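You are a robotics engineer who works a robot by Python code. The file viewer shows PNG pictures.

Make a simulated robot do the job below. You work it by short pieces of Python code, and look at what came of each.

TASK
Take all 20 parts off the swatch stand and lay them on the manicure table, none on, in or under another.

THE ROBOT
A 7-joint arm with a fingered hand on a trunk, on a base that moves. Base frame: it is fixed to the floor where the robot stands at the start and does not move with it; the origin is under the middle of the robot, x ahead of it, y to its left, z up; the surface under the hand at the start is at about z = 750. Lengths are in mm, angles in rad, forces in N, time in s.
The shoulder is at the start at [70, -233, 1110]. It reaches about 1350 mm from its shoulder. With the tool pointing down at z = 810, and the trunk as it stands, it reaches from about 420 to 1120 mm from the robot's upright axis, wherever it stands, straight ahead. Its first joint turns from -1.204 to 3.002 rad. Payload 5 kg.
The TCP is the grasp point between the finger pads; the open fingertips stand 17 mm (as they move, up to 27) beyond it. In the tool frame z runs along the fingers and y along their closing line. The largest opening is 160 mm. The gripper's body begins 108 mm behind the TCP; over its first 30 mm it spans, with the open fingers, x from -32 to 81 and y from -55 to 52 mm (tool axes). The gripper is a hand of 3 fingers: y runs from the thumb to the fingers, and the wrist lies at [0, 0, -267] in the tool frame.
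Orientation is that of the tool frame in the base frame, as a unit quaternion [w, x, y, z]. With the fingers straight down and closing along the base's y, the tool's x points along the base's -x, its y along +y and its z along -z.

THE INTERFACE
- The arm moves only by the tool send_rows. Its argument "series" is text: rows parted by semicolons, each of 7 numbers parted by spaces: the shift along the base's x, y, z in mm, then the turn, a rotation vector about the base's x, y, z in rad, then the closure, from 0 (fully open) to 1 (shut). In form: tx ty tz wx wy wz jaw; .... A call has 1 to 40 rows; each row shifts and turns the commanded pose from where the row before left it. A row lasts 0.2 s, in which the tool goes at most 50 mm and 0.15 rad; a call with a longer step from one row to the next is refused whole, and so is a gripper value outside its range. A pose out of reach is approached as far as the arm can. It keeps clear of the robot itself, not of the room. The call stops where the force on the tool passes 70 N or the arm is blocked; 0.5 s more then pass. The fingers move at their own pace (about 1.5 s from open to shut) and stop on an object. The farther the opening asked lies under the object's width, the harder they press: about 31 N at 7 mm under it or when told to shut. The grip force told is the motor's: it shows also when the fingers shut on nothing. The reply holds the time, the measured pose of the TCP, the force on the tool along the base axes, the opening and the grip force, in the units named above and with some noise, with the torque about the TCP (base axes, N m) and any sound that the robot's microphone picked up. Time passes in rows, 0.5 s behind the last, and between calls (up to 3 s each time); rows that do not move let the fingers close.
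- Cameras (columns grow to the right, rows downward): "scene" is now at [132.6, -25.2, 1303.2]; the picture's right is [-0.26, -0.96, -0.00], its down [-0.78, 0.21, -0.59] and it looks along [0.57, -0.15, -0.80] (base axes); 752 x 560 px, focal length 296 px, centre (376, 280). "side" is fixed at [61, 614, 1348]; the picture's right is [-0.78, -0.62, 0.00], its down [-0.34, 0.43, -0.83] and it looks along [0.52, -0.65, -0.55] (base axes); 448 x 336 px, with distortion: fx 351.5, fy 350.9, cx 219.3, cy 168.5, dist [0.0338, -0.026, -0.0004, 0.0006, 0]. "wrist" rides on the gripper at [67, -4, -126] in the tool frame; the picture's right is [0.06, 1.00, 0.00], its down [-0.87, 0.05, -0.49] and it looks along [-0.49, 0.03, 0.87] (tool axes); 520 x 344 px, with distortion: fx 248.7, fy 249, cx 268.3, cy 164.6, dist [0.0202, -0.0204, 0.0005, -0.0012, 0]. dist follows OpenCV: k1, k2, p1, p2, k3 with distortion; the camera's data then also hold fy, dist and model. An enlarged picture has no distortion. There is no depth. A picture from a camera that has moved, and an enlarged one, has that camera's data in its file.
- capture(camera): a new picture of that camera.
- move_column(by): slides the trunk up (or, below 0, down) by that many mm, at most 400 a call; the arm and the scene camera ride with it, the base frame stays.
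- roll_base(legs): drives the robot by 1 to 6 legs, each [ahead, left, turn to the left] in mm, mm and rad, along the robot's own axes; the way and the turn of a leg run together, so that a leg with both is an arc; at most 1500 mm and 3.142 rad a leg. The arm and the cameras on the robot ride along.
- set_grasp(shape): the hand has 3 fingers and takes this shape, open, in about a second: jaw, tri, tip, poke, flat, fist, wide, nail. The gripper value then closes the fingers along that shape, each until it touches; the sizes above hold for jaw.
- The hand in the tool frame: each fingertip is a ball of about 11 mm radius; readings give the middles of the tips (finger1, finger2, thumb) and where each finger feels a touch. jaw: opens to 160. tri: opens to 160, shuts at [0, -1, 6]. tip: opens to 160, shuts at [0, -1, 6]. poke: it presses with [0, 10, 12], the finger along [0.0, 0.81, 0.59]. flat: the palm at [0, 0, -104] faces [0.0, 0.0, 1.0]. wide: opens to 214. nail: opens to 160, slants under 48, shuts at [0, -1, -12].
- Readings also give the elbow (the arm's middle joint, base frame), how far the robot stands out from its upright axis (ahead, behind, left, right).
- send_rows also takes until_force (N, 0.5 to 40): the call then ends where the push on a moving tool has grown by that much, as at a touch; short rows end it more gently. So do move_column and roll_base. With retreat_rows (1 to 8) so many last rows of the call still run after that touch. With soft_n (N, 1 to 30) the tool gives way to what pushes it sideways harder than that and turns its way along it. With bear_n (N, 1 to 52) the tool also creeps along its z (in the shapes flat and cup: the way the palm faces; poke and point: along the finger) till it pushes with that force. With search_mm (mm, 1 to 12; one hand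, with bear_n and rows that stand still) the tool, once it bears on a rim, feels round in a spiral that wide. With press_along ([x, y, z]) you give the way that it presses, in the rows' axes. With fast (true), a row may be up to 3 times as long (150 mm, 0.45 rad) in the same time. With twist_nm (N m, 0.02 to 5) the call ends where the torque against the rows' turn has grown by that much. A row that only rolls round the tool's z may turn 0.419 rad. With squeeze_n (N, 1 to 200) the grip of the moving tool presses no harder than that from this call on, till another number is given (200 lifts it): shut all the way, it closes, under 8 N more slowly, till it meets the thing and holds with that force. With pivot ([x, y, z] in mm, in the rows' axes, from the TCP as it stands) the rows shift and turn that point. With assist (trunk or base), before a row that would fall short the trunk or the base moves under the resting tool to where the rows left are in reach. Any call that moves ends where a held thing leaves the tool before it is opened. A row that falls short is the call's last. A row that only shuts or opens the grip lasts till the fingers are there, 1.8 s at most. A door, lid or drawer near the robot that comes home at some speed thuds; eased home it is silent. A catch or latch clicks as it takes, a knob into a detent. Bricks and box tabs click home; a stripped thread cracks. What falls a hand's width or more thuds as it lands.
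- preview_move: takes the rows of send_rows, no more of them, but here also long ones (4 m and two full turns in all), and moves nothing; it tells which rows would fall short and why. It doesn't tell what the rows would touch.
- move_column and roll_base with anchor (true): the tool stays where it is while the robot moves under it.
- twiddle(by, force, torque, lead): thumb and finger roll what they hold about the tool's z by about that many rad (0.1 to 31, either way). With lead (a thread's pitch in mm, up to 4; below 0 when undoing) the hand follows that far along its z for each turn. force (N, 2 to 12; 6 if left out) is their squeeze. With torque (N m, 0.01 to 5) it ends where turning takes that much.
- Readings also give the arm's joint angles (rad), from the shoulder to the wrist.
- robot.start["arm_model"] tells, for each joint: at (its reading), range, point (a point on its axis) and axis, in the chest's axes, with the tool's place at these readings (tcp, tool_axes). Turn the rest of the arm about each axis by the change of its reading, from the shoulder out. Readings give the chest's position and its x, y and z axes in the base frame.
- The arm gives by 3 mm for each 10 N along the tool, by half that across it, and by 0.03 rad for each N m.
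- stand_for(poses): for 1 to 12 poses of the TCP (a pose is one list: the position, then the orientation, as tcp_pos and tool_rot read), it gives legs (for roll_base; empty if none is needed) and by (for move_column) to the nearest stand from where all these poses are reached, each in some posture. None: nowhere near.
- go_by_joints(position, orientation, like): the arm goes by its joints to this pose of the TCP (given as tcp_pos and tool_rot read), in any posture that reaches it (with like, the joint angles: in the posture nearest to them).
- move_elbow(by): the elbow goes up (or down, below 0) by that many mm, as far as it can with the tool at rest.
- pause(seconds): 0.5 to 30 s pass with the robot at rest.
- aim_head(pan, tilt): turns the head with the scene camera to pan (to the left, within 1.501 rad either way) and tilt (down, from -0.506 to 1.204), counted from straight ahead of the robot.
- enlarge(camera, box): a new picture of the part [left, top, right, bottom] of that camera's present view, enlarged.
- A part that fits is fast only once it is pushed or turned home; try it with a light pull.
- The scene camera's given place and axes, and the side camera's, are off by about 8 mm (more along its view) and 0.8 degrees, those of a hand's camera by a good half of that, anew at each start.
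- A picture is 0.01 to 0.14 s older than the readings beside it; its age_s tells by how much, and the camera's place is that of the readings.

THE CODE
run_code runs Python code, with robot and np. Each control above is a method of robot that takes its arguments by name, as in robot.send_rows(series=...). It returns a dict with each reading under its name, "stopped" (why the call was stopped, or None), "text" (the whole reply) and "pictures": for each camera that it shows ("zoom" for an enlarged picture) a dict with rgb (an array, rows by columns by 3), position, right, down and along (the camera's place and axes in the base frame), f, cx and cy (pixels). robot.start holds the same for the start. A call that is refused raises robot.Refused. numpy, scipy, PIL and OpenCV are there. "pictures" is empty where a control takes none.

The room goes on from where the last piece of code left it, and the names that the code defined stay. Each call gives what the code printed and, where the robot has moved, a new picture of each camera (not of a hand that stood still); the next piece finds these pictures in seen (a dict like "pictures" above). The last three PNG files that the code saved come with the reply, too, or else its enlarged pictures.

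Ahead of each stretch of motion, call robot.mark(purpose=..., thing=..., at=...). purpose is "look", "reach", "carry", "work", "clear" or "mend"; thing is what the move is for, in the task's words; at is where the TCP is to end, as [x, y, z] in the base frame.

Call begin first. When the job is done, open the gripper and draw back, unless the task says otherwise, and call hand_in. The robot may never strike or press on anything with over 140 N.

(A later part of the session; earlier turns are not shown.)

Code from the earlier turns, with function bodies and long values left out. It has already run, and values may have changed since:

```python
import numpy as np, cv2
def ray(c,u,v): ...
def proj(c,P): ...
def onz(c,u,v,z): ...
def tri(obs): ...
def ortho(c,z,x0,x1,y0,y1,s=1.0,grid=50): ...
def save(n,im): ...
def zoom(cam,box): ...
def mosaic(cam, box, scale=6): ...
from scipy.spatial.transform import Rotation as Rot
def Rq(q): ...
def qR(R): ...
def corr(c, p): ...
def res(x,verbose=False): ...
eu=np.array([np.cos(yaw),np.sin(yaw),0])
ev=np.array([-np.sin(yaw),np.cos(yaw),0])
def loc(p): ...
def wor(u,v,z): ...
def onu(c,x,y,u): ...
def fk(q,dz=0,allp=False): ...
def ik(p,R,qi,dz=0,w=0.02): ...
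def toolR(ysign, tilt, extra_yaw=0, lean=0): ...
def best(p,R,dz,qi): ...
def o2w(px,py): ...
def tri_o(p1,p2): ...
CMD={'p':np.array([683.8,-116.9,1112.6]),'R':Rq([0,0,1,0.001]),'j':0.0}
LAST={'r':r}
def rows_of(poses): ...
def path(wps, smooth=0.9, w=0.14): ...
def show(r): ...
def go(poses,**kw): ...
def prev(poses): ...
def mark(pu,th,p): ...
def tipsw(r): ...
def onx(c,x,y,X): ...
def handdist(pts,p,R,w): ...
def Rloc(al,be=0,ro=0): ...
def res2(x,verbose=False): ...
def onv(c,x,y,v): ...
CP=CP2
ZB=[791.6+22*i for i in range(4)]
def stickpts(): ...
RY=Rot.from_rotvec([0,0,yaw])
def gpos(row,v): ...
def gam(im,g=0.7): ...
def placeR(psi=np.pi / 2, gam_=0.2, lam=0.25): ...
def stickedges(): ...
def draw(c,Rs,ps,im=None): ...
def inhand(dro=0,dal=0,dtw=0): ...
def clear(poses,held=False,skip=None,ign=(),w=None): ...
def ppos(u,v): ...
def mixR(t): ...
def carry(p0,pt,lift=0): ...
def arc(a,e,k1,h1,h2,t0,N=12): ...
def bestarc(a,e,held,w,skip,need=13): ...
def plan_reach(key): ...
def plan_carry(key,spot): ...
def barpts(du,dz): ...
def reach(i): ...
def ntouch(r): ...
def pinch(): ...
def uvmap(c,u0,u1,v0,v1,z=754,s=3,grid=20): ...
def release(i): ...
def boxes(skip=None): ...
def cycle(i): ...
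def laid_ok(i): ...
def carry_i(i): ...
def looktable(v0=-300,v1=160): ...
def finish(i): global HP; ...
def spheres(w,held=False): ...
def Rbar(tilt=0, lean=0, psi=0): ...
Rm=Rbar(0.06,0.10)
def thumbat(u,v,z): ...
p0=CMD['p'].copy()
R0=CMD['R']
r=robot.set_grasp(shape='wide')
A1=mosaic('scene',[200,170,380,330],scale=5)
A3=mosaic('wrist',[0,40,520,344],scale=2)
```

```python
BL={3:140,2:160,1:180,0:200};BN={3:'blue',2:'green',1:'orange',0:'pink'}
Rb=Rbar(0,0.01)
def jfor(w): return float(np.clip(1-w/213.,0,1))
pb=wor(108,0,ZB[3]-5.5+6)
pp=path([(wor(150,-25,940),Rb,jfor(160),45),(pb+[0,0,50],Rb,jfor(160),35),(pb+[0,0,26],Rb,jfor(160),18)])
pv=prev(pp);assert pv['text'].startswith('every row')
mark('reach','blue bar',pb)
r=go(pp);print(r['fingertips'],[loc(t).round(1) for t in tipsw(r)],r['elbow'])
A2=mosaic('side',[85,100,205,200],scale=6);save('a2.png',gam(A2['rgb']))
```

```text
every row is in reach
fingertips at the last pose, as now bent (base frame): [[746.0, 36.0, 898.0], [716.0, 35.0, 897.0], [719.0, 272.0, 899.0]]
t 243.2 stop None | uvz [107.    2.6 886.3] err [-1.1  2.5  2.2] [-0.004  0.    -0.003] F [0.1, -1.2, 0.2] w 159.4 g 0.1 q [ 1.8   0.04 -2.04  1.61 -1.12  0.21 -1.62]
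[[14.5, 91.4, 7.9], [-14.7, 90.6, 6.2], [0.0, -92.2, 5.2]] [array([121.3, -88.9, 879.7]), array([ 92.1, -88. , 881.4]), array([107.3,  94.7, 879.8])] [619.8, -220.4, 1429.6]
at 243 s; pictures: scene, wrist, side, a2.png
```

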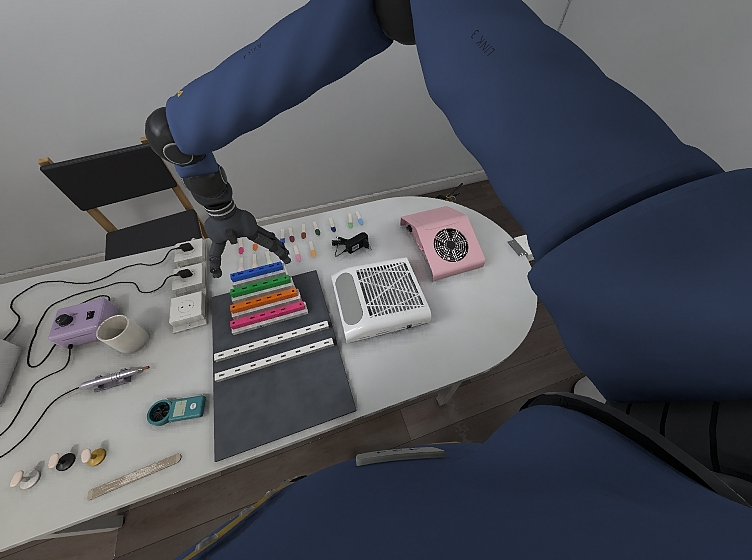

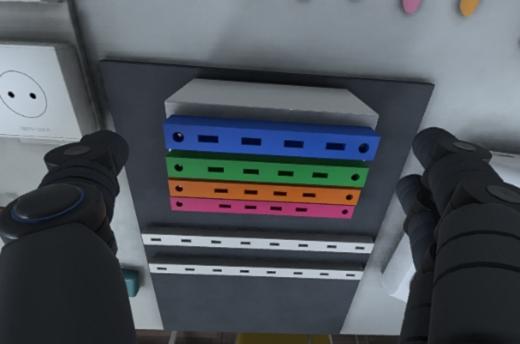

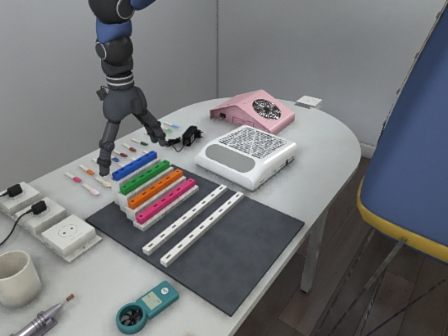

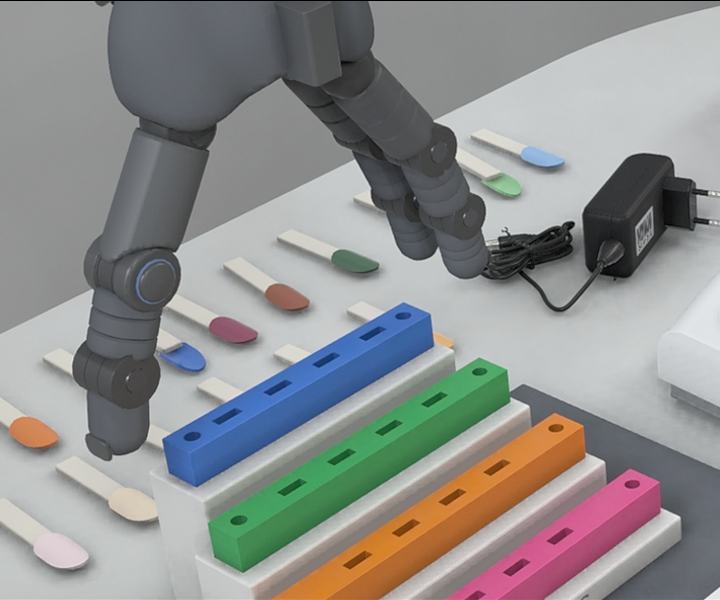

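```python
def tipmid(r):
    t=np.array([loc(x) for x in tipsw(r)]);return (t[:2].mean(0)+t[2])/2
def centre_on(row,zoff=-5.5):
    d=np.array([36*row,0.9,ZB[row]+zoff])-tipmid(LAST['r']);return CMD['p']+RY.apply(d),d
tgt,d=centre_on(3);print(d)
mark('reach','blue bar',tgt)
r=go(path([(tgt+[0,0,12],CMD['R'],CMD['j'],14),(tgt,CMD['R'],CMD['j'],9)],smooth=0.6))
print([loc(t).round(1) for t in tipsw(r)])
if np.linalg.norm(r['contact_force'])<3:
    r=go([(CMD['p'],CMD['R'],jfor(115))],squeeze_n=14);print(r.get('touch'),r['fingertips'],[loc(t).round(1) for t in tipsw(r)])
A2=mosaic('side',[85,110,205,210],scale=6);save('a2.png',gam(A2['rgb']))
A1=mosaic('scene',[200,230,320,330],scale=6);save('a1.png',gam(A1['rgb']))
```

```text
[  1.03295146  -2.21181094 -28.06722299]
t 244.3 stop None | uvz [ 1.082e+02 -2.000e-01  8.571e+02] err [-1.   2.   1.1] [-0.004 -0.002 -0.003] F [0.0, 0.0, 0.1] w 159.4 g 0.1 q [ 1.77  0.03 -2.06  1.59 -1.1   0.18 -1.63]
[array([122.4, -91.7, 850.5]), array([ 93.2, -90.8, 852.1]), array([108.4,  92. , 850.6])]
t 245.6 stop None | uvz [1.083e+02 3.000e-01 8.574e+02] err [-0.9  2.5  1.4] [-0.002 -0.002 -0.003] F [0.8, 0.9, 0.0] w 134.4 g 14.1 q [ 1.77  0.03 -2.06  1.59 -1.1   0.18 -1.63]
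[[8.5, 70.5, 7.5], [-10.2, 70.2, 6.0], [0.2, -69.7, 3.2]] [[15.4, 74.8, 7.2], [-14.9, 76.8, 7.3], [-0.5, -79.1, 5.9]] [array([123.5, -74.6, 851.1]), array([ 93.2, -76.5, 851. ]), array([108. ,  79.4, 850.5])]
at 246 s; pictures: scene, wrist, side, a2.png, a1.png
```

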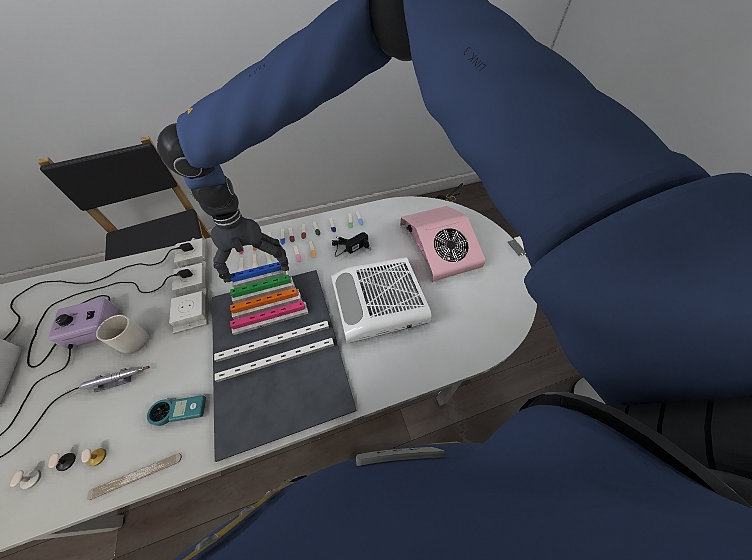

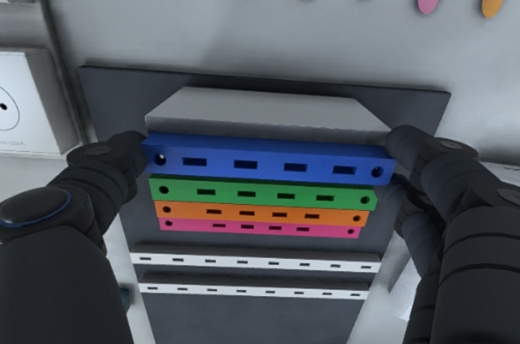

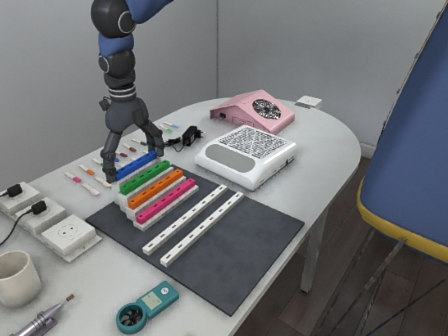

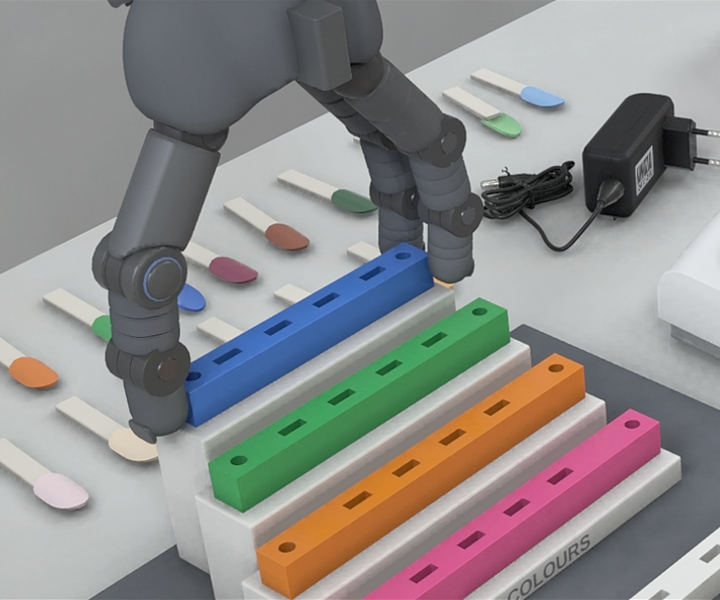

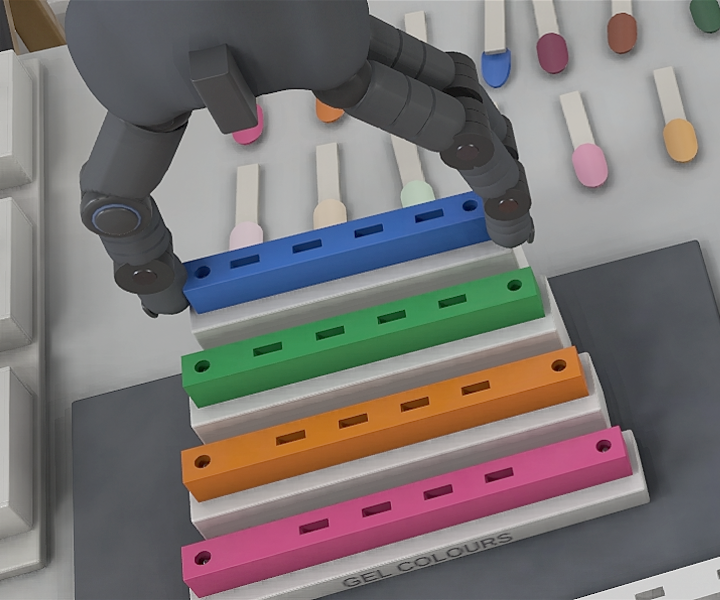

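```python
BU={3:-72,2:-110,1:-148,0:-186};BV=-605
def barplace(row): return wor(BU[row],BV,750.5+18)
mark('carry','blue bar',barplace(3))
GZ=np.array(LAST['r']['tcp_pos'])[2]-ZB[3]
r=go(path([(CMD['p']+[0,0,24],CMD['R'],CMD['j'],5)],smooth=0.5),until_force=10);print(r.get('touch'))
A2=mosaic('side',[85,100,205,200],scale=6);save('a2.png',gam(A2['rgb']))
Tn=corr(mosaic('scene',[380,200,560,400],scale=4),CP[0]);save('a1.png',uvmap(Tn,-340,60,-820,-400,z=750,s=2))
```

```text
t 247.3 stop None | uvz [ 1.067e+02 -3.000e-01  8.819e+02] err [-2.5  1.8  1.9] [-0.004 -0.002 -0.003] F [0.6, 1.0, 0.2] w 132.1 g 14.6 q [ 1.8   0.04 -2.04  1.61 -1.12  0.2  -1.63]
[[8.6, 70.0, 5.8], [-10.5, 69.5, 6.2], [-0.4, -70.5, 2.9]]
at 247 s; pictures: scene, wrist, side, a2.png, a1.png
```

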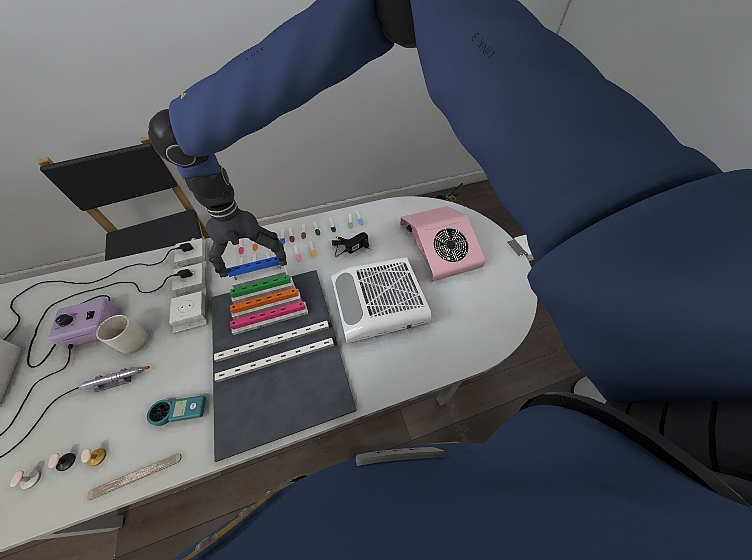

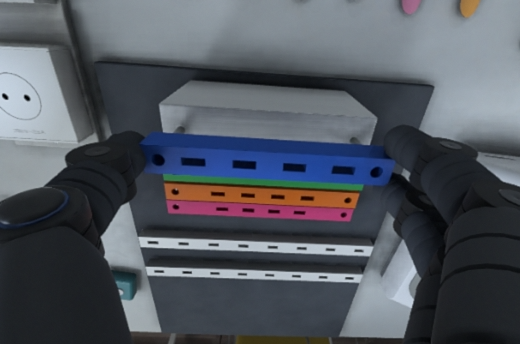

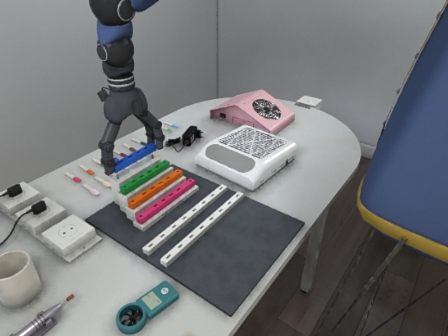

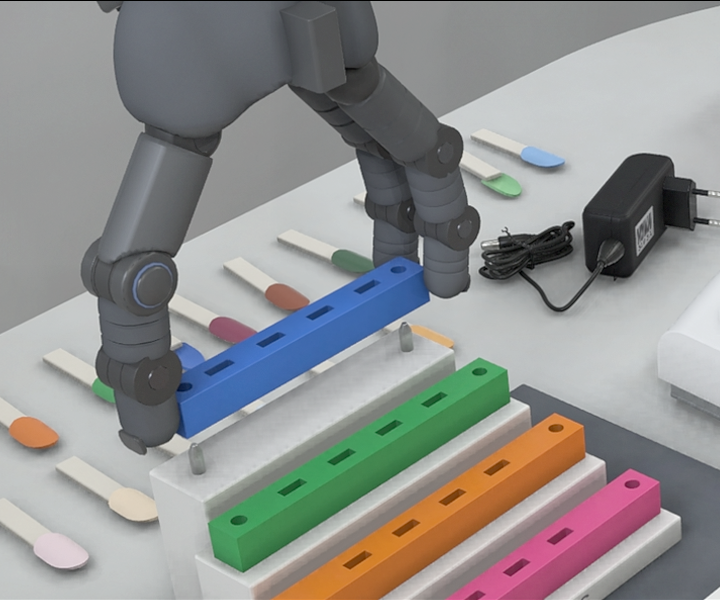

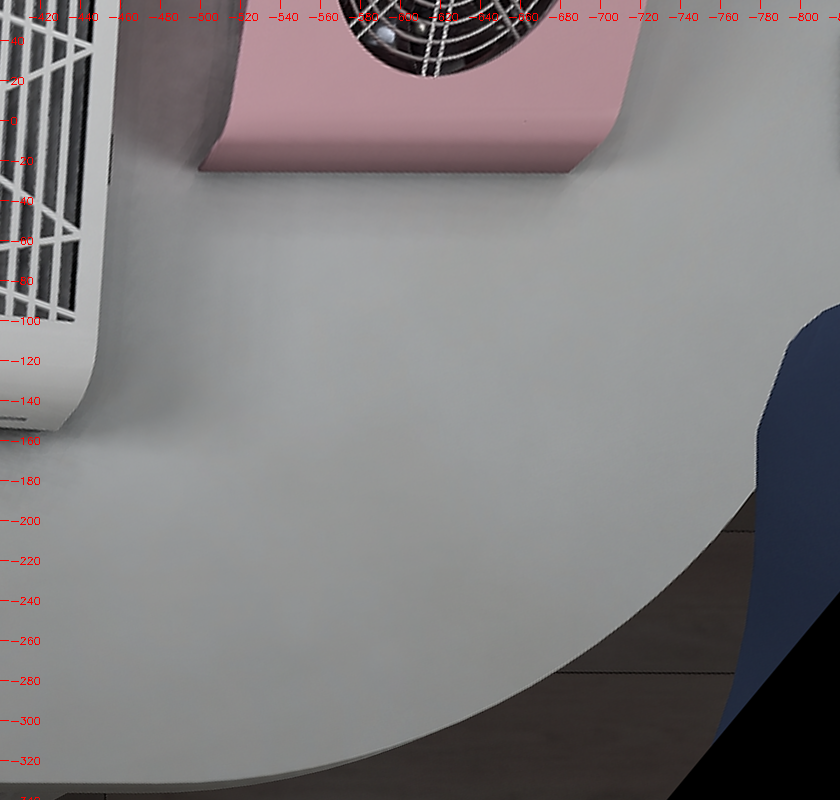

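```python
BV=-588;BU={3:-74,2:-112,1:-150,0:-188}
def carry_bar(row,lift=0):
    j=CMD['j'];R=CMD['R'];p=CMD['p'].copy();pt=barplace(row)+[0,0,GZ]
    err=np.array(LAST['r']['tcp_pos'])-p;pt=pt-err*[1,1,0.7]
    zt=max(p[2]+lift+14,878+GZ);l0=loc(p)
    w=[(p+[0,0,lift],R,j,7)] if lift else []
    w+=[(wor(l0[0]-6,l0[1]-25,zt-4),R,j,25),(wor(0.6*l0[0]+0.4*BU[row],-230,zt+6),R,j,46),(wor(BU[row],BV+45,872+GZ),R,j,46),(pt+[0,0,55],R,j,35),(pt+[0,0,7],R,j,20)]
    pp=path(w)
    pv=robot.preview_move(series=rows_of(pp))['text'];assert pv.startswith('every row'),pv
    mark('carry',BN[row]+' bar',pt)
    r=go(pp);print('  touch',r.get('touch'),'elbow',r['elbow'])
    return r,pt
def setdown(row):
    p=CMD['p'].copy()
    r=go([(p-[0,0,k],CMD['R'],CMD['j']) for k in (3,5.5,7.5,9.5,11.5)],until_force=3)
    print('  bar bottom',(r['tcp_pos'][2]-GZ-18).round(1) if hasattr(r['tcp_pos'][2]-GZ,'round') else r['tcp_pos'][2]-GZ-18,'touch',r.get('touch'));return r
r,pt=carry_bar(3)
if not r['stopped'] and ntouch(r)==3: r=setdown(3)
A1=mosaic('scene',[410,240,540,350],scale=6);save('a1.png',gam(A1['rgb']))
```

```text
t 251.8 stop None | uvz [ -72.8 -589.6  774.8] err [-1.2  0.2  0.8] [-0.004  0.    -0.003] F [0.4, 0.0, -0.1] w 131.8 g 13.9 q [ 1.69  1.15 -2.15  2.05 -1.14 -0.18 -2.34]
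  touch [[8.5, 70.7, 6.1], [-10.1, 70.2, 5.5], [0.6, -70.1, 1.1]] elbow [331.8, -731.9, 1323.9]
t 253.4 stop stopped in row 5: the force on the tool changed by as much as was asked; the commanded pose now lies on the row's line, as far along as the tool got | uvz [ -72.2 -589.2  767.7] err [0. 0. 0.] [0. 0. 0.] F [0.0, -0.2, -0.4] w 131.3 g 13.9 q [ 1.68  1.14 -2.15  2.05 -1.13 -0.19 -2.34]
  bar bottom 749.9 touch [[7.6, 70.6, 5.7], [-9.8, 70.2, 5.8], [0.3, -69.5, 2.8]]
at 253 s; pictures: scene, wrist, side, a1.png
```

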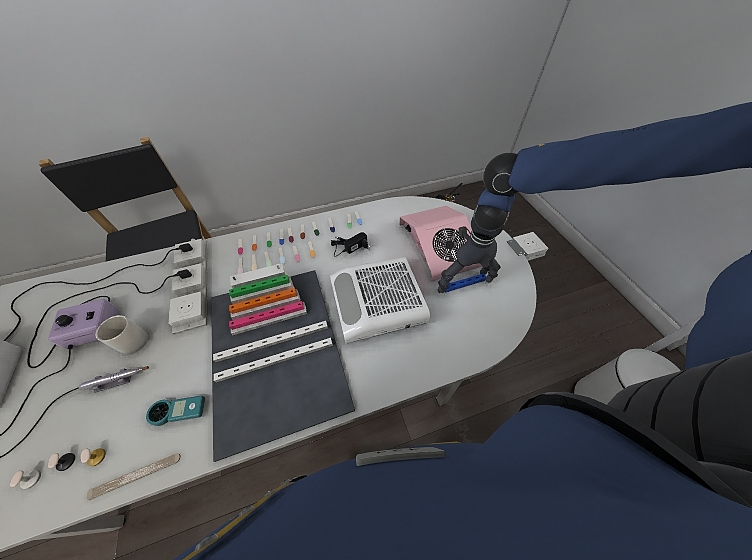

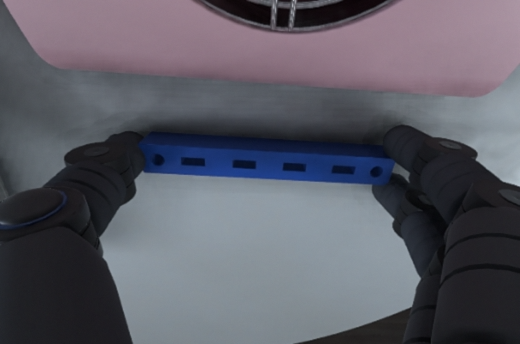

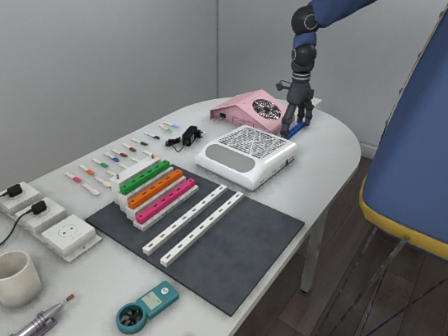

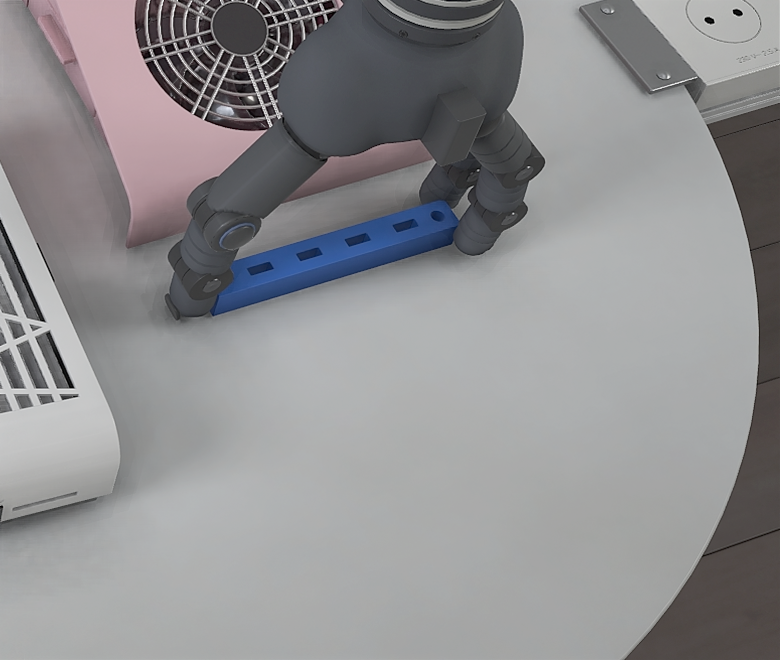

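```python
def letgo(row,wnext):
    p=CMD['p'].copy();R=CMD['R'];j=jfor(wnext)
    mark('clear',BN[row]+' bar',p+[0,0,50])
    return go([(p,R,j),(p+[0,0,6],R,j),(p+[0,0,24],R,j),(p+[0,0,52],R,j)])
def overbar(row,w):
    p=CMD['p'].copy();l0=loc(p);j=jfor(w);R=Rbar(0,0.01+0.01*max(0,(w-175)/35))
    pb=wor(36*row,0.5,ZB[row]-5.5+6)
    pp=path([(wor(l0[0],l0[1]+35,868),R,j,40),(wor(0.6*36*row+0.4*l0[0],-230,885),R,j,46),(wor(36*row-4,-25,max(885,pb[2]+60)),R,j,46),(pb+[0,0,42],R,j,30),(pb+[0,0,26],R,j,16)])
    pv=robot.preview_move(series=rows_of(pp))['text'];assert pv.startswith('every row'),pv
    mark('reach',BN[row]+' bar',pb)
    r=go(pp);print('  ',r['fingertips'],[loc(t).round(1).tolist() for t in tipsw(r)],r['elbow']);return r
CMD['R']=Rq(LAST['r']['tool_rot'])
r=letgo(3,179);r=overbar(2,179)
```

```text
t 256.1 stop None | uvz [ -72.9 -589.8  820.3] err [-0.7 -0.7  0.6] [0.004 0.    0.   ] F [0.0, 0.5, 0.4] w 177.8 g 0.0 q [ 1.74  1.18 -2.11  2.1  -1.22 -0.14 -2.31]
t 260.1 stop None | uvz [ 72.2   1.4 863. ] err [0.2 0.9 0.9] [0.003 0.008 0.003] F [-1.5, -0.2, 0.5] w 177.8 g 0.1 q [ 1.7   0.08 -1.94  1.66 -1.22  0.09 -1.62]
   [[15.4, 99.7, 0.9], [-15.0, 100.4, 0.9], [0.6, -101.6, -1.3]] [[87.9, -98.2, 862.7], [57.5, -99.0, 863.0], [72.5, 103.0, 863.5]] [629.5, -238.1, 1374.6]
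at 260 s; pictures: scene, wrist, side
```

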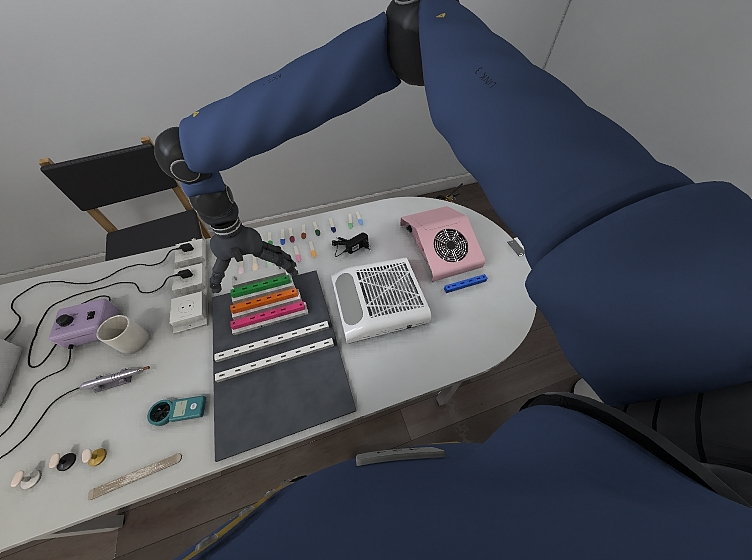

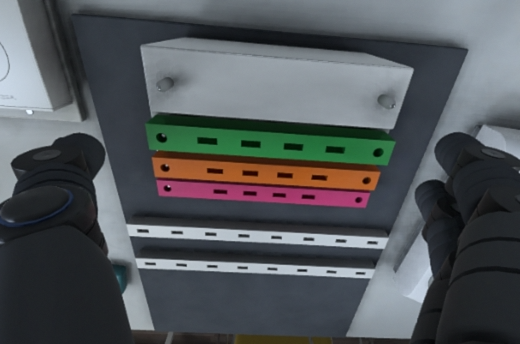

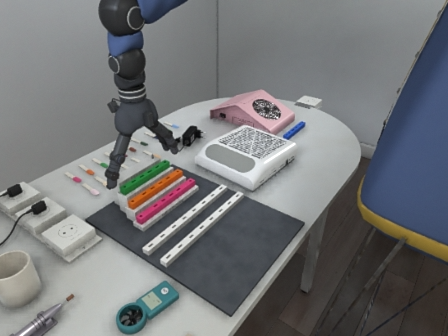

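```python
def ztip(w): return 6.3 if w<159 else 5.9-0.36*(w-160)
def grip_bar(row):
    global GZ
    w0=LAST['r']['gripper_width'];dz=ztip(BL[row]-7)-ztip(w0)
    d=np.array([36*row-0.3,1.3,ZB[row]-5.0+dz])-tipmid(LAST['r']);tgt=CMD['p']+RY.apply(d)
    mark('reach',BN[row]+' bar',tgt)
    r=go(path([(tgt+[0,0,12],CMD['R'],CMD['j'],14),(tgt,CMD['R'],CMD['j'],9)],smooth=0.6))
    print('  ',[loc(t).round(1).tolist() for t in tipsw(r)])
    if r['stopped'] or np.linalg.norm(r['contact_force'])>3: return False
    r=go([(CMD['p'],CMD['R'],jfor(BL[row]-25))],squeeze_n=14);print('  ',r.get('touch'),[loc(t).round(1).tolist() for t in tipsw(r)])
    GZ=r['tcp_pos'][2]-ZB[row]
    return ntouch(r)==3 and np.linalg.norm(r['contact_force'])<6 and abs(r['gripper_width']-(BL[row]-6))<5
def lift_bar(row):
    mark('carry',BN[row]+' bar',barplace(row)+[0,0,GZ])
    r=go(path([(CMD['p']+[0,0,22],CMD['R'],CMD['j'],5)],smooth=0.5),until_force=10);print('  ',r.get('touch'))
    return not r['stopped'] and ntouch(r)==3
def move_bar(row):
    if not (grip_bar(row) and lift_bar(row)): print('CHECK');return False
    r,pt=carry_bar(row)
    if r['stopped'] or ntouch(r)<3: print('CHECK carry');return False
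    r=setdown(row);return bool(r['stopped'])
print(move_bar(2))
```

```text
t 261.2 stop None | uvz [7.000e+01 6.000e-01 8.372e+02] err [-1.2  0.9  0.9] [0.005 0.004 0.005] F [-0.5, -0.2, -0.8] w 177.8 g 0.2 q [ 1.66  0.07 -1.95  1.66 -1.2   0.06 -1.62]
   [[85.9, -99.1, 836.8], [55.5, -99.9, 837.0], [70.0, 102.2, 837.9]]
t 262.5 stop None | uvz [ 6.870e+01 -8.000e-01  8.373e+02] err [-2.4 -0.5  1. ] [0.005 0.006 0.005] F [-1.0, -6.7, 0.9] w 153.1 g 13.8 q [ 1.66  0.08 -1.95  1.66 -1.2   0.06 -1.62]
   [[10.6, 79.9, 3.8], [-7.5, 78.8, 5.0], [0.1, -80.9, 1.3]] [[83.7, -86.6, 831.5], [53.9, -82.4, 830.9], [68.4, 90.4, 831.4]]
CHECK
False
at 263 s; pictures: scene, wrist, side
```

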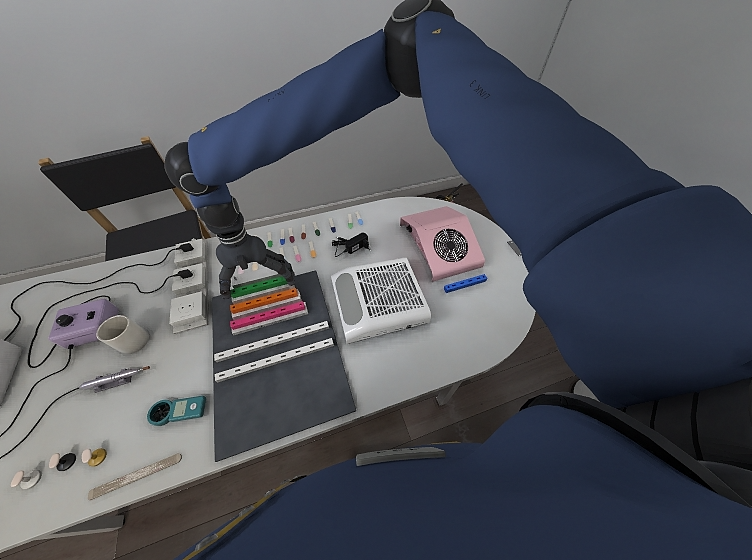

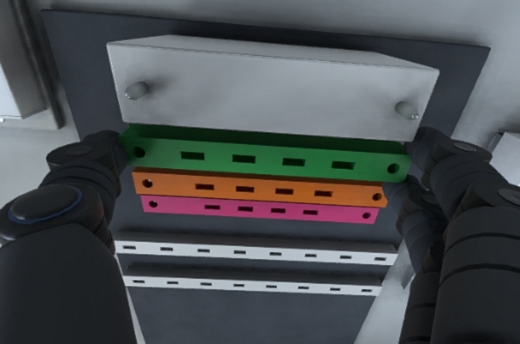

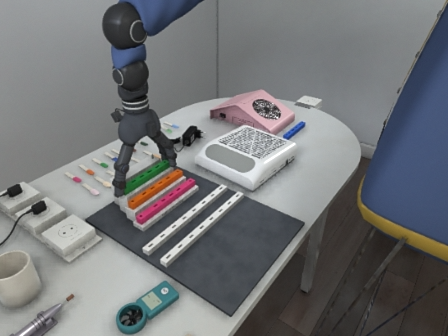

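```python
row=2
mark('carry',BN[row]+' bar',barplace(row)+[0,0,GZ])
p=CMD['p']+2.0*eu+1.2*ev
r=go([(p+[0,0,k],CMD['R'],CMD['j']) for k in (0.5,4,9,14,19,22)],until_force=12);print(r.get('touch'),r['fingertips'])
A2=mosaic('side',[85,110,205,210],scale=6);save('a2.png',gam(A2['rgb']))
```

```text
t 264.1 stop None | uvz [ 72.5   1.6 859.1] err [-0.6  0.8  0.8] [0.003 0.004 0.007] F [-0.6, 0.4, -0.1] w 151.9 g 13.3 q [ 1.69  0.08 -1.94  1.66 -1.22  0.09 -1.62]
[[11.5, 78.2, 4.3], [-6.7, 78.1, 4.5], [0.5, -82.3, 2.9]] [[14.5, 85.5, 5.9], [-15.0, 81.0, 7.4], [0.0, -92.3, 5.1]]
at 264 s; pictures: scene, wrist, side, a2.png
```

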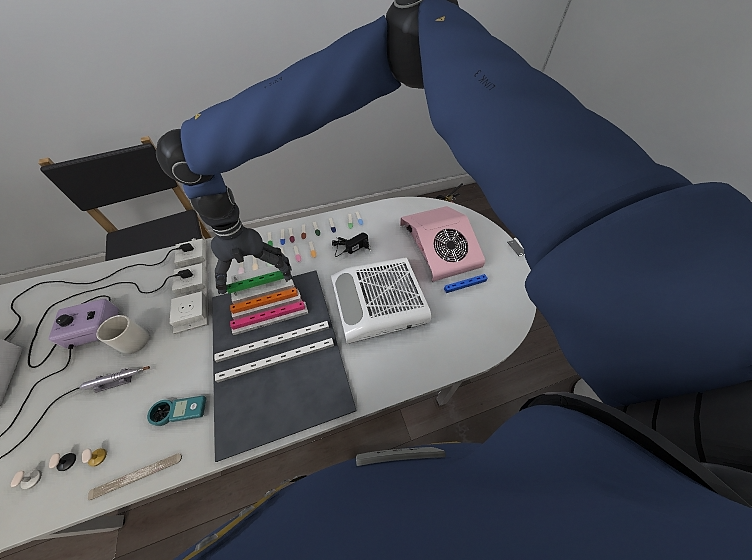

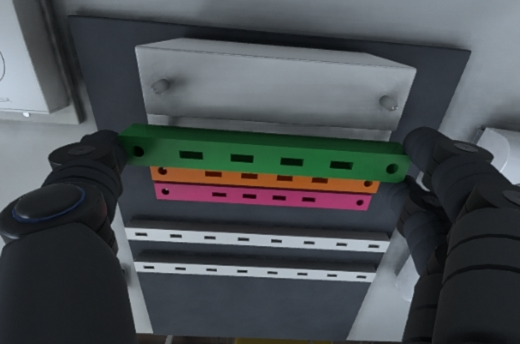

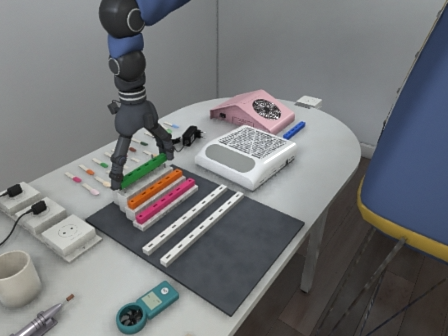

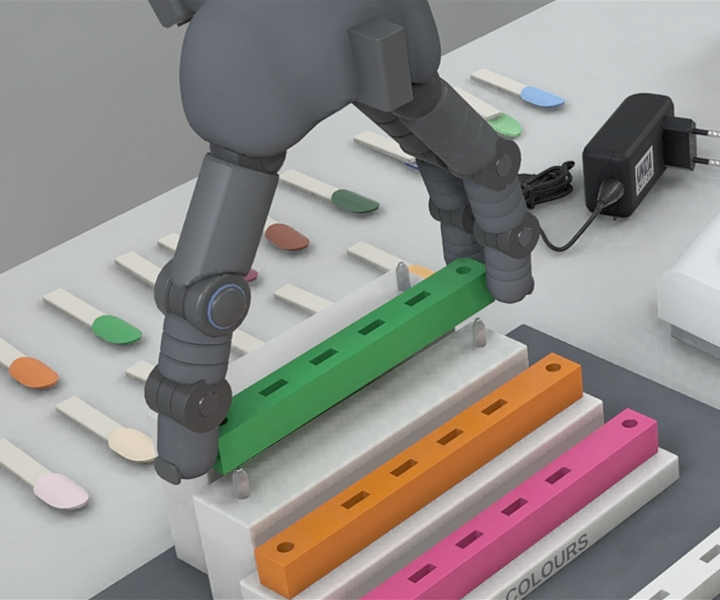

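```python
r,pt=carry_bar(2)
if not r['stopped'] and ntouch(r)==3:
    r=setdown(2)
    if r['stopped']:
        letgo(2,197);r=overbar(1,197)
```

```text
t 268.6 stop None | uvz [-111.5 -587.6  776.4] err [-0.2  1.2 -0.3] [0.005 0.006 0.007] F [0.0, -0.7, -0.3] w 151.4 g 13.6 q [ 1.74  1.2  -2.2   2.14 -1.14 -0.2  -2.32]
  touch [[10.6, 77.7, 5.7], [-7.2, 77.3, 5.3], [0.0, -83.5, 2.1]] elbow [306.1, -748.6, 1323.9]
t 269.8 stop stopped in row 4: the force on the tool changed by as much as was asked; the commanded pose now lies on the row's line, as far along as the tool got | uvz [-112.6 -587.5  769.9] err [0. 0. 0.] [0. 0. 0.] F [-1.1, -0.3, 1.3] w 151.0 g 13.8 q [ 1.72  1.21 -2.17  2.14 -1.16 -0.2  -2.32]
  bar bottom 750.2 touch [[10.7, 76.8, 5.1], [-6.4, 77.8, 4.7], [-0.3, -83.1, 1.8]]
t 272.3 stop None | uvz [-111.7 -588.3  822.3] err [ 1.  -0.7  0.4] [-0.004 -0.002  0.   ] F [0.2, -0.1, -0.7] w 198.1 g 0.0 q [ 1.79  1.24 -2.12  2.19 -1.26 -0.14 -2.29]
t 276.3 stop None | uvz [ 3.670e+01 -8.000e-01  8.403e+02] err [ 0.8 -1.3  0.2] [-0.002 -0.002  0.003] F [-0.4, 0.2, 0.1] w 198.1 g 0.1 q [ 1.69  0.08 -1.94  1.74 -1.21  0.05 -1.54]
   [[14.8, 109.9, -6.0], [-15.3, 109.4, -7.4], [-0.1, -111.8, -7.4]] [[51.9, -110.5, 848.3], [21.8, -110.1, 849.6], [36.3, 111.1, 845.7]] [631.4, -243.8, 1358.4]
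at 276 s; pictures: scene, wrist, side
```

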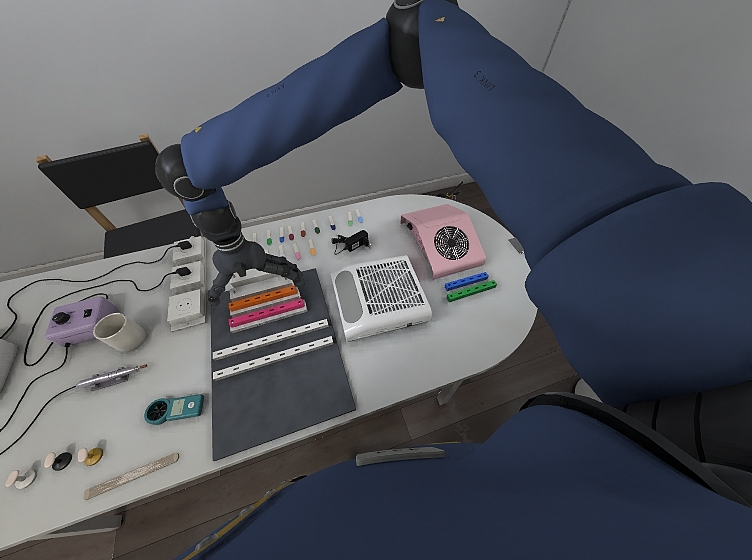

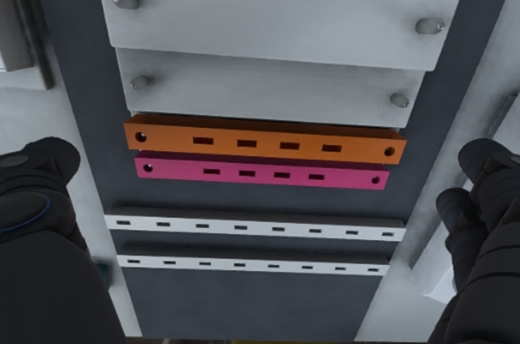

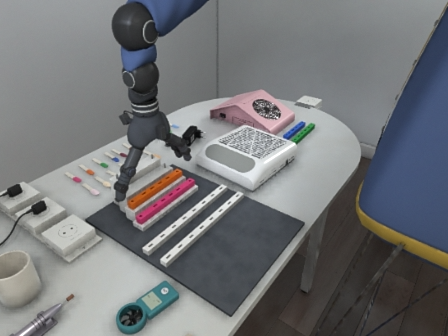

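```python
def grip_bar(row,dlean=0):
    global GZ
    w0=LAST['r']['gripper_width'];dz=ztip(BL[row]-7)-ztip(w0)
    d=np.array([36*row+0.5,2.0,ZB[row]-5.0+dz])-tipmid(LAST['r']);tgt=CMD['p']+RY.apply(d)
    R=Rot.from_rotvec(-dlean*eu)*CMD['R']
    mark('reach',BN[row]+' bar',tgt)
    r=go(path([(tgt+[0,0,12],R,CMD['j'],14),(tgt,R,CMD['j'],9)],smooth=0.6))
    print('  ',[loc(t).round(1).tolist() for t in tipsw(r)])
    if r['stopped'] or np.linalg.norm(r['contact_force'])>3: return False
    r=go([(CMD['p'],CMD['R'],jfor(BL[row]-25))],squeeze_n=14);print('  ',r.get('touch'),[loc(t).round(1).tolist() for t in tipsw(r)])
    GZ=r['tcp_pos'][2]-ZB[row]
    return ntouch(r)==3 and np.linalg.norm(r['contact_force'])<8 and abs(r['gripper_width']-(BL[row]-6))<5
def lift_bar(row):
    mark('carry',BN[row]+' bar',barplace(row)+[0,0,GZ])
    F=np.array(LAST['r']['contact_force']);p=CMD['p'].copy()
    if abs(F[1])>2.5:p=p-[0,0,0]+np.array([0,F[1]*0.15,0])*SGN
    r=go([(p+[0,0,k],CMD['R'],CMD['j']) for k in (1,5,10,15,20,23)],until_force=12);print('  ',r.get('touch'))
    return not r['stopped'] and ntouch(r)==3
SGN=1.0   # give way along the push
ok=grip_bar(1,-0.009)
print(ok)
if ok and lift_bar(1):
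    r,pt=carry_bar(1)
    if not r['stopped'] and ntouch(r)==3: r=setdown(1)
```

```text
t 277.6 stop None | uvz [ 37.5   2.  808.3] err [ 1.5 -0.  -2.1] [-0.003 -0.002  0.003] F [0.4, 0.1, 0.6] w 198.1 g 0.0 q [ 1.65  0.07 -1.96  1.72 -1.19  0.01 -1.56]
   [[52.6, -107.8, 815.4], [22.5, -107.4, 816.8], [37.0, 113.8, 814.6]]
t 278.8 stop None | uvz [ 36.4   1.3 811.3] err [ 0.4 -0.7  0.9] [-0.003 -0.004  0.003] F [-0.1, -0.2, 1.5] w 177.8 g 14.5 q [ 1.65  0.07 -1.96  1.72 -1.19  0.01 -1.56]
   [[10.5, 89.9, -1.7], [-11.3, 91.9, -1.3], [0.1, -88.2, -2.9]] [[51.7, -93.8, 810.6], [21.8, -98.1, 811.1], [36.6, 99.5, 809.0]]
True
t 280.5 stop None | uvz [ 37.3   2.1 833.5] err [1.3 0.1 0.1] [-0.003 -0.002  0.003] F [0.4, -0.6, -1.0] w 176.0 g 14.3 q [ 1.68  0.08 -1.94  1.74 -1.2   0.04 -1.55]
   [[7.1, 91.5, -0.1], [-10.6, 92.1, -1.1], [0.0, -87.0, -2.7]]
t 285.0 stop None | uvz [-150.1 -588.8  772.5] err [ 1.3 -0.7 -0.6] [-0.003 -0.002  0.003] F [0.2, 0.0, -0.8] w 174.6 g 14.0 q [ 1.7   1.26 -2.18  2.21 -1.16 -0.26 -2.31]
  touch [[6.4, 92.5, 1.6], [-11.2, 92.4, -0.2], [0.7, -87.9, -2.2]] elbow [271.2, -756.9, 1310.9]
t 286.3 stop stopped in row 4: the force on the tool changed by as much as was asked; the commanded pose now lies on the row's line, as far along as the tool got | uvz [-149.5 -586.4  766.2] err [0. 0. 0.] [0. 0. 0.] F [-0.1, -0.1, -0.7] w 174.5 g 13.3 q [ 1.69  1.26 -2.18  2.21 -1.15 -0.27 -2.31]
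  bar bottom 750.5000000000001 touch [[7.3, 93.5, 0.7], [-11.4, 92.2, 0.0], [0.3, -86.3, -1.7]]
at 286 s; pictures: scene, wrist, side
```

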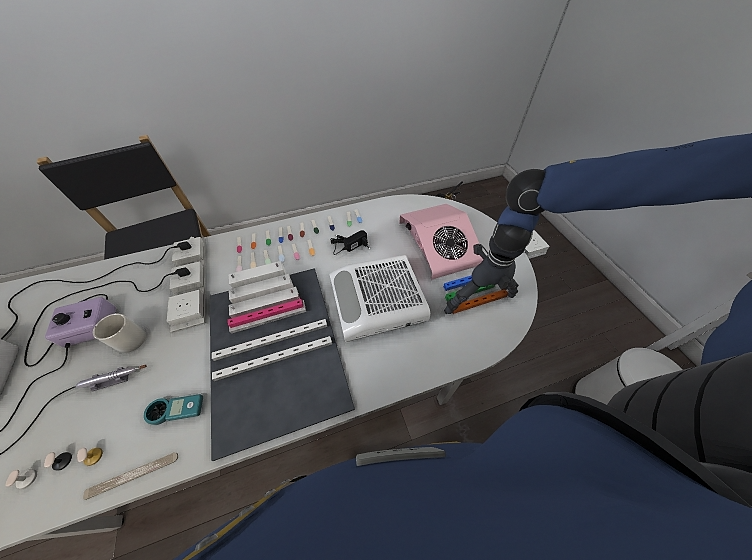

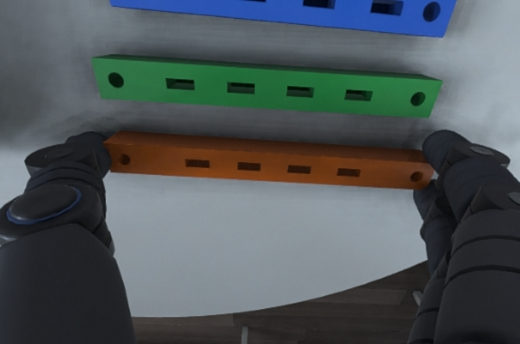

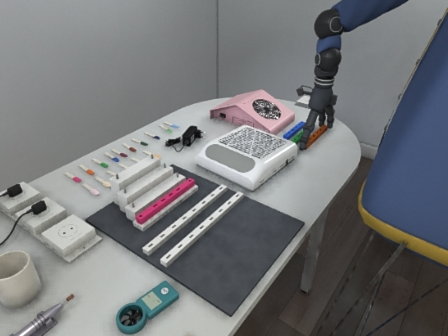

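```python
def overbar(row,w):
    p=CMD['p'].copy();l0=loc(p);j=jfor(w);R=Rbar(0,0.014)
    pb=wor(36*row,1.5,ZB[row]-5.0+ztip(BL[row]-7))
    pp=path([(wor(l0[0],l0[1]+25,862),R,j,40),(wor(0.6*36*row+0.4*l0[0]-15,-230,872),R,j,46),(wor(36*row-12,-20,862),R,j,46),(pb+[0,0,42],R,j,30),(pb+[0,0,22],R,j,16)])
    pv=robot.preview_move(series=rows_of(pp))['text'];assert pv.startswith('every row'),pv
    mark('reach',BN[row]+' bar',pb)
    r=go(pp);print('  ',r['fingertips'],[loc(t).round(1).tolist() for t in tipsw(r)],r['elbow']);return r
letgo(1,213);r=overbar(0,213)
```

```text
t 288.6 stop None | uvz [-150.4 -590.5  818.1] err [-0.7 -4.2 -0.1] [ 0.004 -0.004  0.   ] F [1.1, -0.1, -0.2] w 214.0 g 0.0 q [ 1.76  1.3  -2.12  2.26 -1.25 -0.2  -2.28]
t 292.8 stop None | uvz [-5.000e-01 -1.000e-01  8.053e+02] err [-0.4 -1.7  2.7] [ 0.    -0.004 -0.005] F [0.0, -0.1, 0.1] w 214.0 g 0.1 q [ 1.64  0.07 -1.97  1.8  -1.19 -0.03 -1.48]
   [[15.5, 119.8, -12.0], [-14.8, 117.8, -12.3], [0.1, -118.7, -15.0]] [[14.4, -119.8, 819.0], [-15.9, -117.7, 819.2], [0.1, 118.8, 818.6]] [630.9, -238.1, 1336.4]
at 293 s; pictures: scene, wrist, side
```

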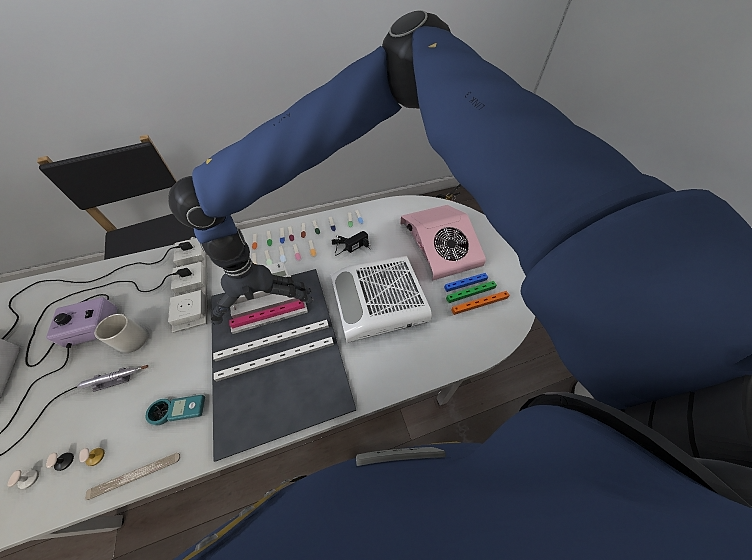

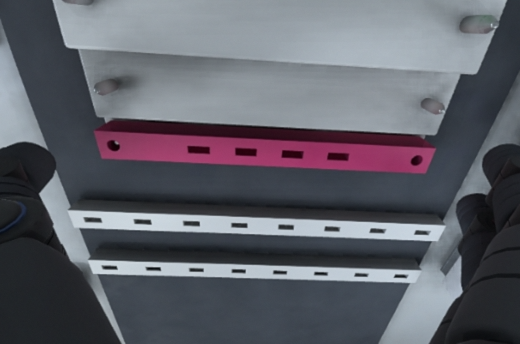

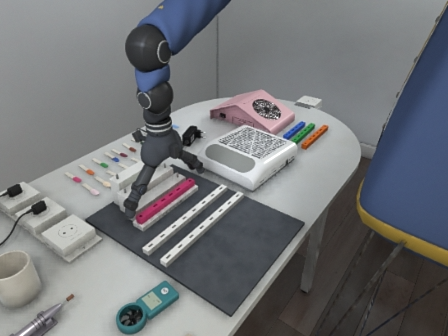

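```python
ok=grip_bar(0,0)
print(ok)
if ok and lift_bar(0):
    r,pt=carry_bar(0)
    if not r['stopped'] and ntouch(r)==3: r=setdown(0)
```

```text
t 294.0 stop None | uvz [  0.    1.9 778.9] err [-0.7 -1.6  1. ] [ 0.002 -0.002 -0.007] F [0.2, -0.3, 0.0] w 214.0 g 0.0 q [ 1.61  0.06 -1.99  1.77 -1.17 -0.05 -1.5 ]
   [[14.7, -117.8, 792.4], [-15.6, -115.6, 792.6], [0.9, 120.8, 792.5]]
t 295.1 stop None | uvz [-3.000e-01  2.400e+00  7.798e+02] err [-1.1 -1.2  1.9] [-0.002 -0.002 -0.007] F [-0.7, 0.7, 2.6] w 189.9 g 14.0 q [ 1.61  0.06 -1.99  1.77 -1.18 -0.05 -1.49]
   [[12.5, 99.2, -9.6], [-8.5, 102.7, -5.9], [-0.5, -97.5, -13.0]] [[13.5, -103.1, 784.2], [-15.9, -100.6, 782.4], [1.4, 111.4, 785.4]]
True
t 296.8 stop None | uvz [-2.000e-01  3.000e+00  8.063e+02] err [-1.  -0.6  5.4] [ 0.014 -0.001 -0.003] F [-1.0, 5.1, 0.6] w 177.5 g 9.2 q [ 1.63  0.08 -1.96  1.8  -1.18 -0.03 -1.49]
   [None, None, [0.5, -91.5, -6.4]]
at 297 s; pictures: scene, wrist, side
```

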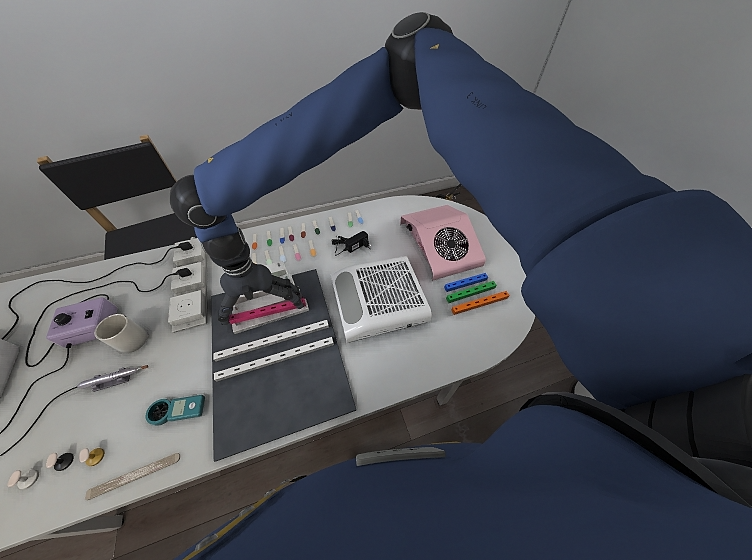

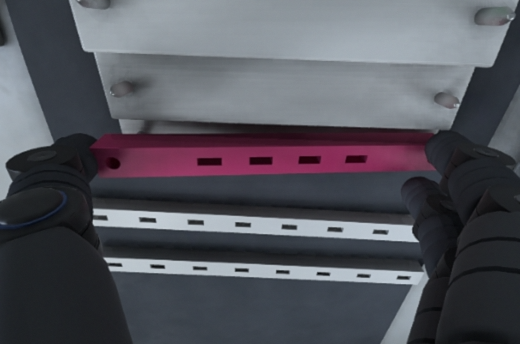

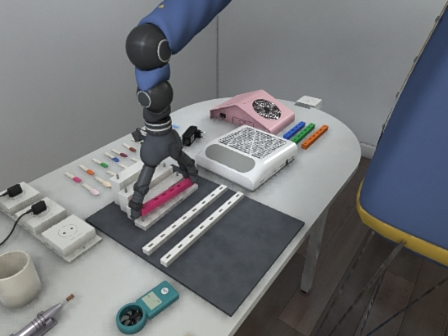

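```python
r=LAST['r'];print(r['text']);print([loc(t).round(1).tolist() for t in tipsw(r)])
A2=mosaic('side',[115,150,215,235],scale=9);save('a2.png',gam(A2['rgb']))
A1=mosaic('scene',[210,275,320,340],scale=9);save('a1.png',gam(A1['rgb']))
A3=mosaic('wrist',[0,70,520,240],scale=2.5);save('a3.png',gam(A3['rgb']))
```

```text
time: 296.8
tcp_pos: [617.7, 148.9, 806.3]
tool_rot: [0.0, 1.0, 0.025, 0.001]
contact_force: [-1.0, 5.1, 0.6]
ft_torque: [0.07, 0.02, -0.01]
gripper_width: 177.5
grasp_force: 9.2
shape: wide
fingertips: [[15.1, 96.5, 2.1], [-14.3, 93.5, 3.5], [0.3, -100.8, -1.7]]
touch: [-, -, [0.5, -91.5, -6.4]]
joint angles: [1.634, 0.079, -1.96, 1.798, -1.185, -0.031, -1.489]
elbow: [631.8, -242.7, 1332.5]
joints allow a turn about the tool's z of: [4.538, -1.571]
trunk travel left (down, up): [-704.0, 236.0]
robot x, y, heading: [-0.4, -0.2, 0.001]
stands out: [708.0, 280.0, 280.0, 329.0]
chest position: [6.5, -1.1, 1310.1]
chest axes: [[1.0, 0.0, -0.0052], [0.0, 1.0, 0.0014], [0.0052, -0.0014, 1.0]]
head pan, tilt: [-0.265, 0.93]
heard: pop
[[14.6, -93.6, 804.2], [-14.8, -90.5, 802.8], [0.4, 103.8, 808.0]]
at 297 s; pictures: a2.png, a1.png, a3.png
```

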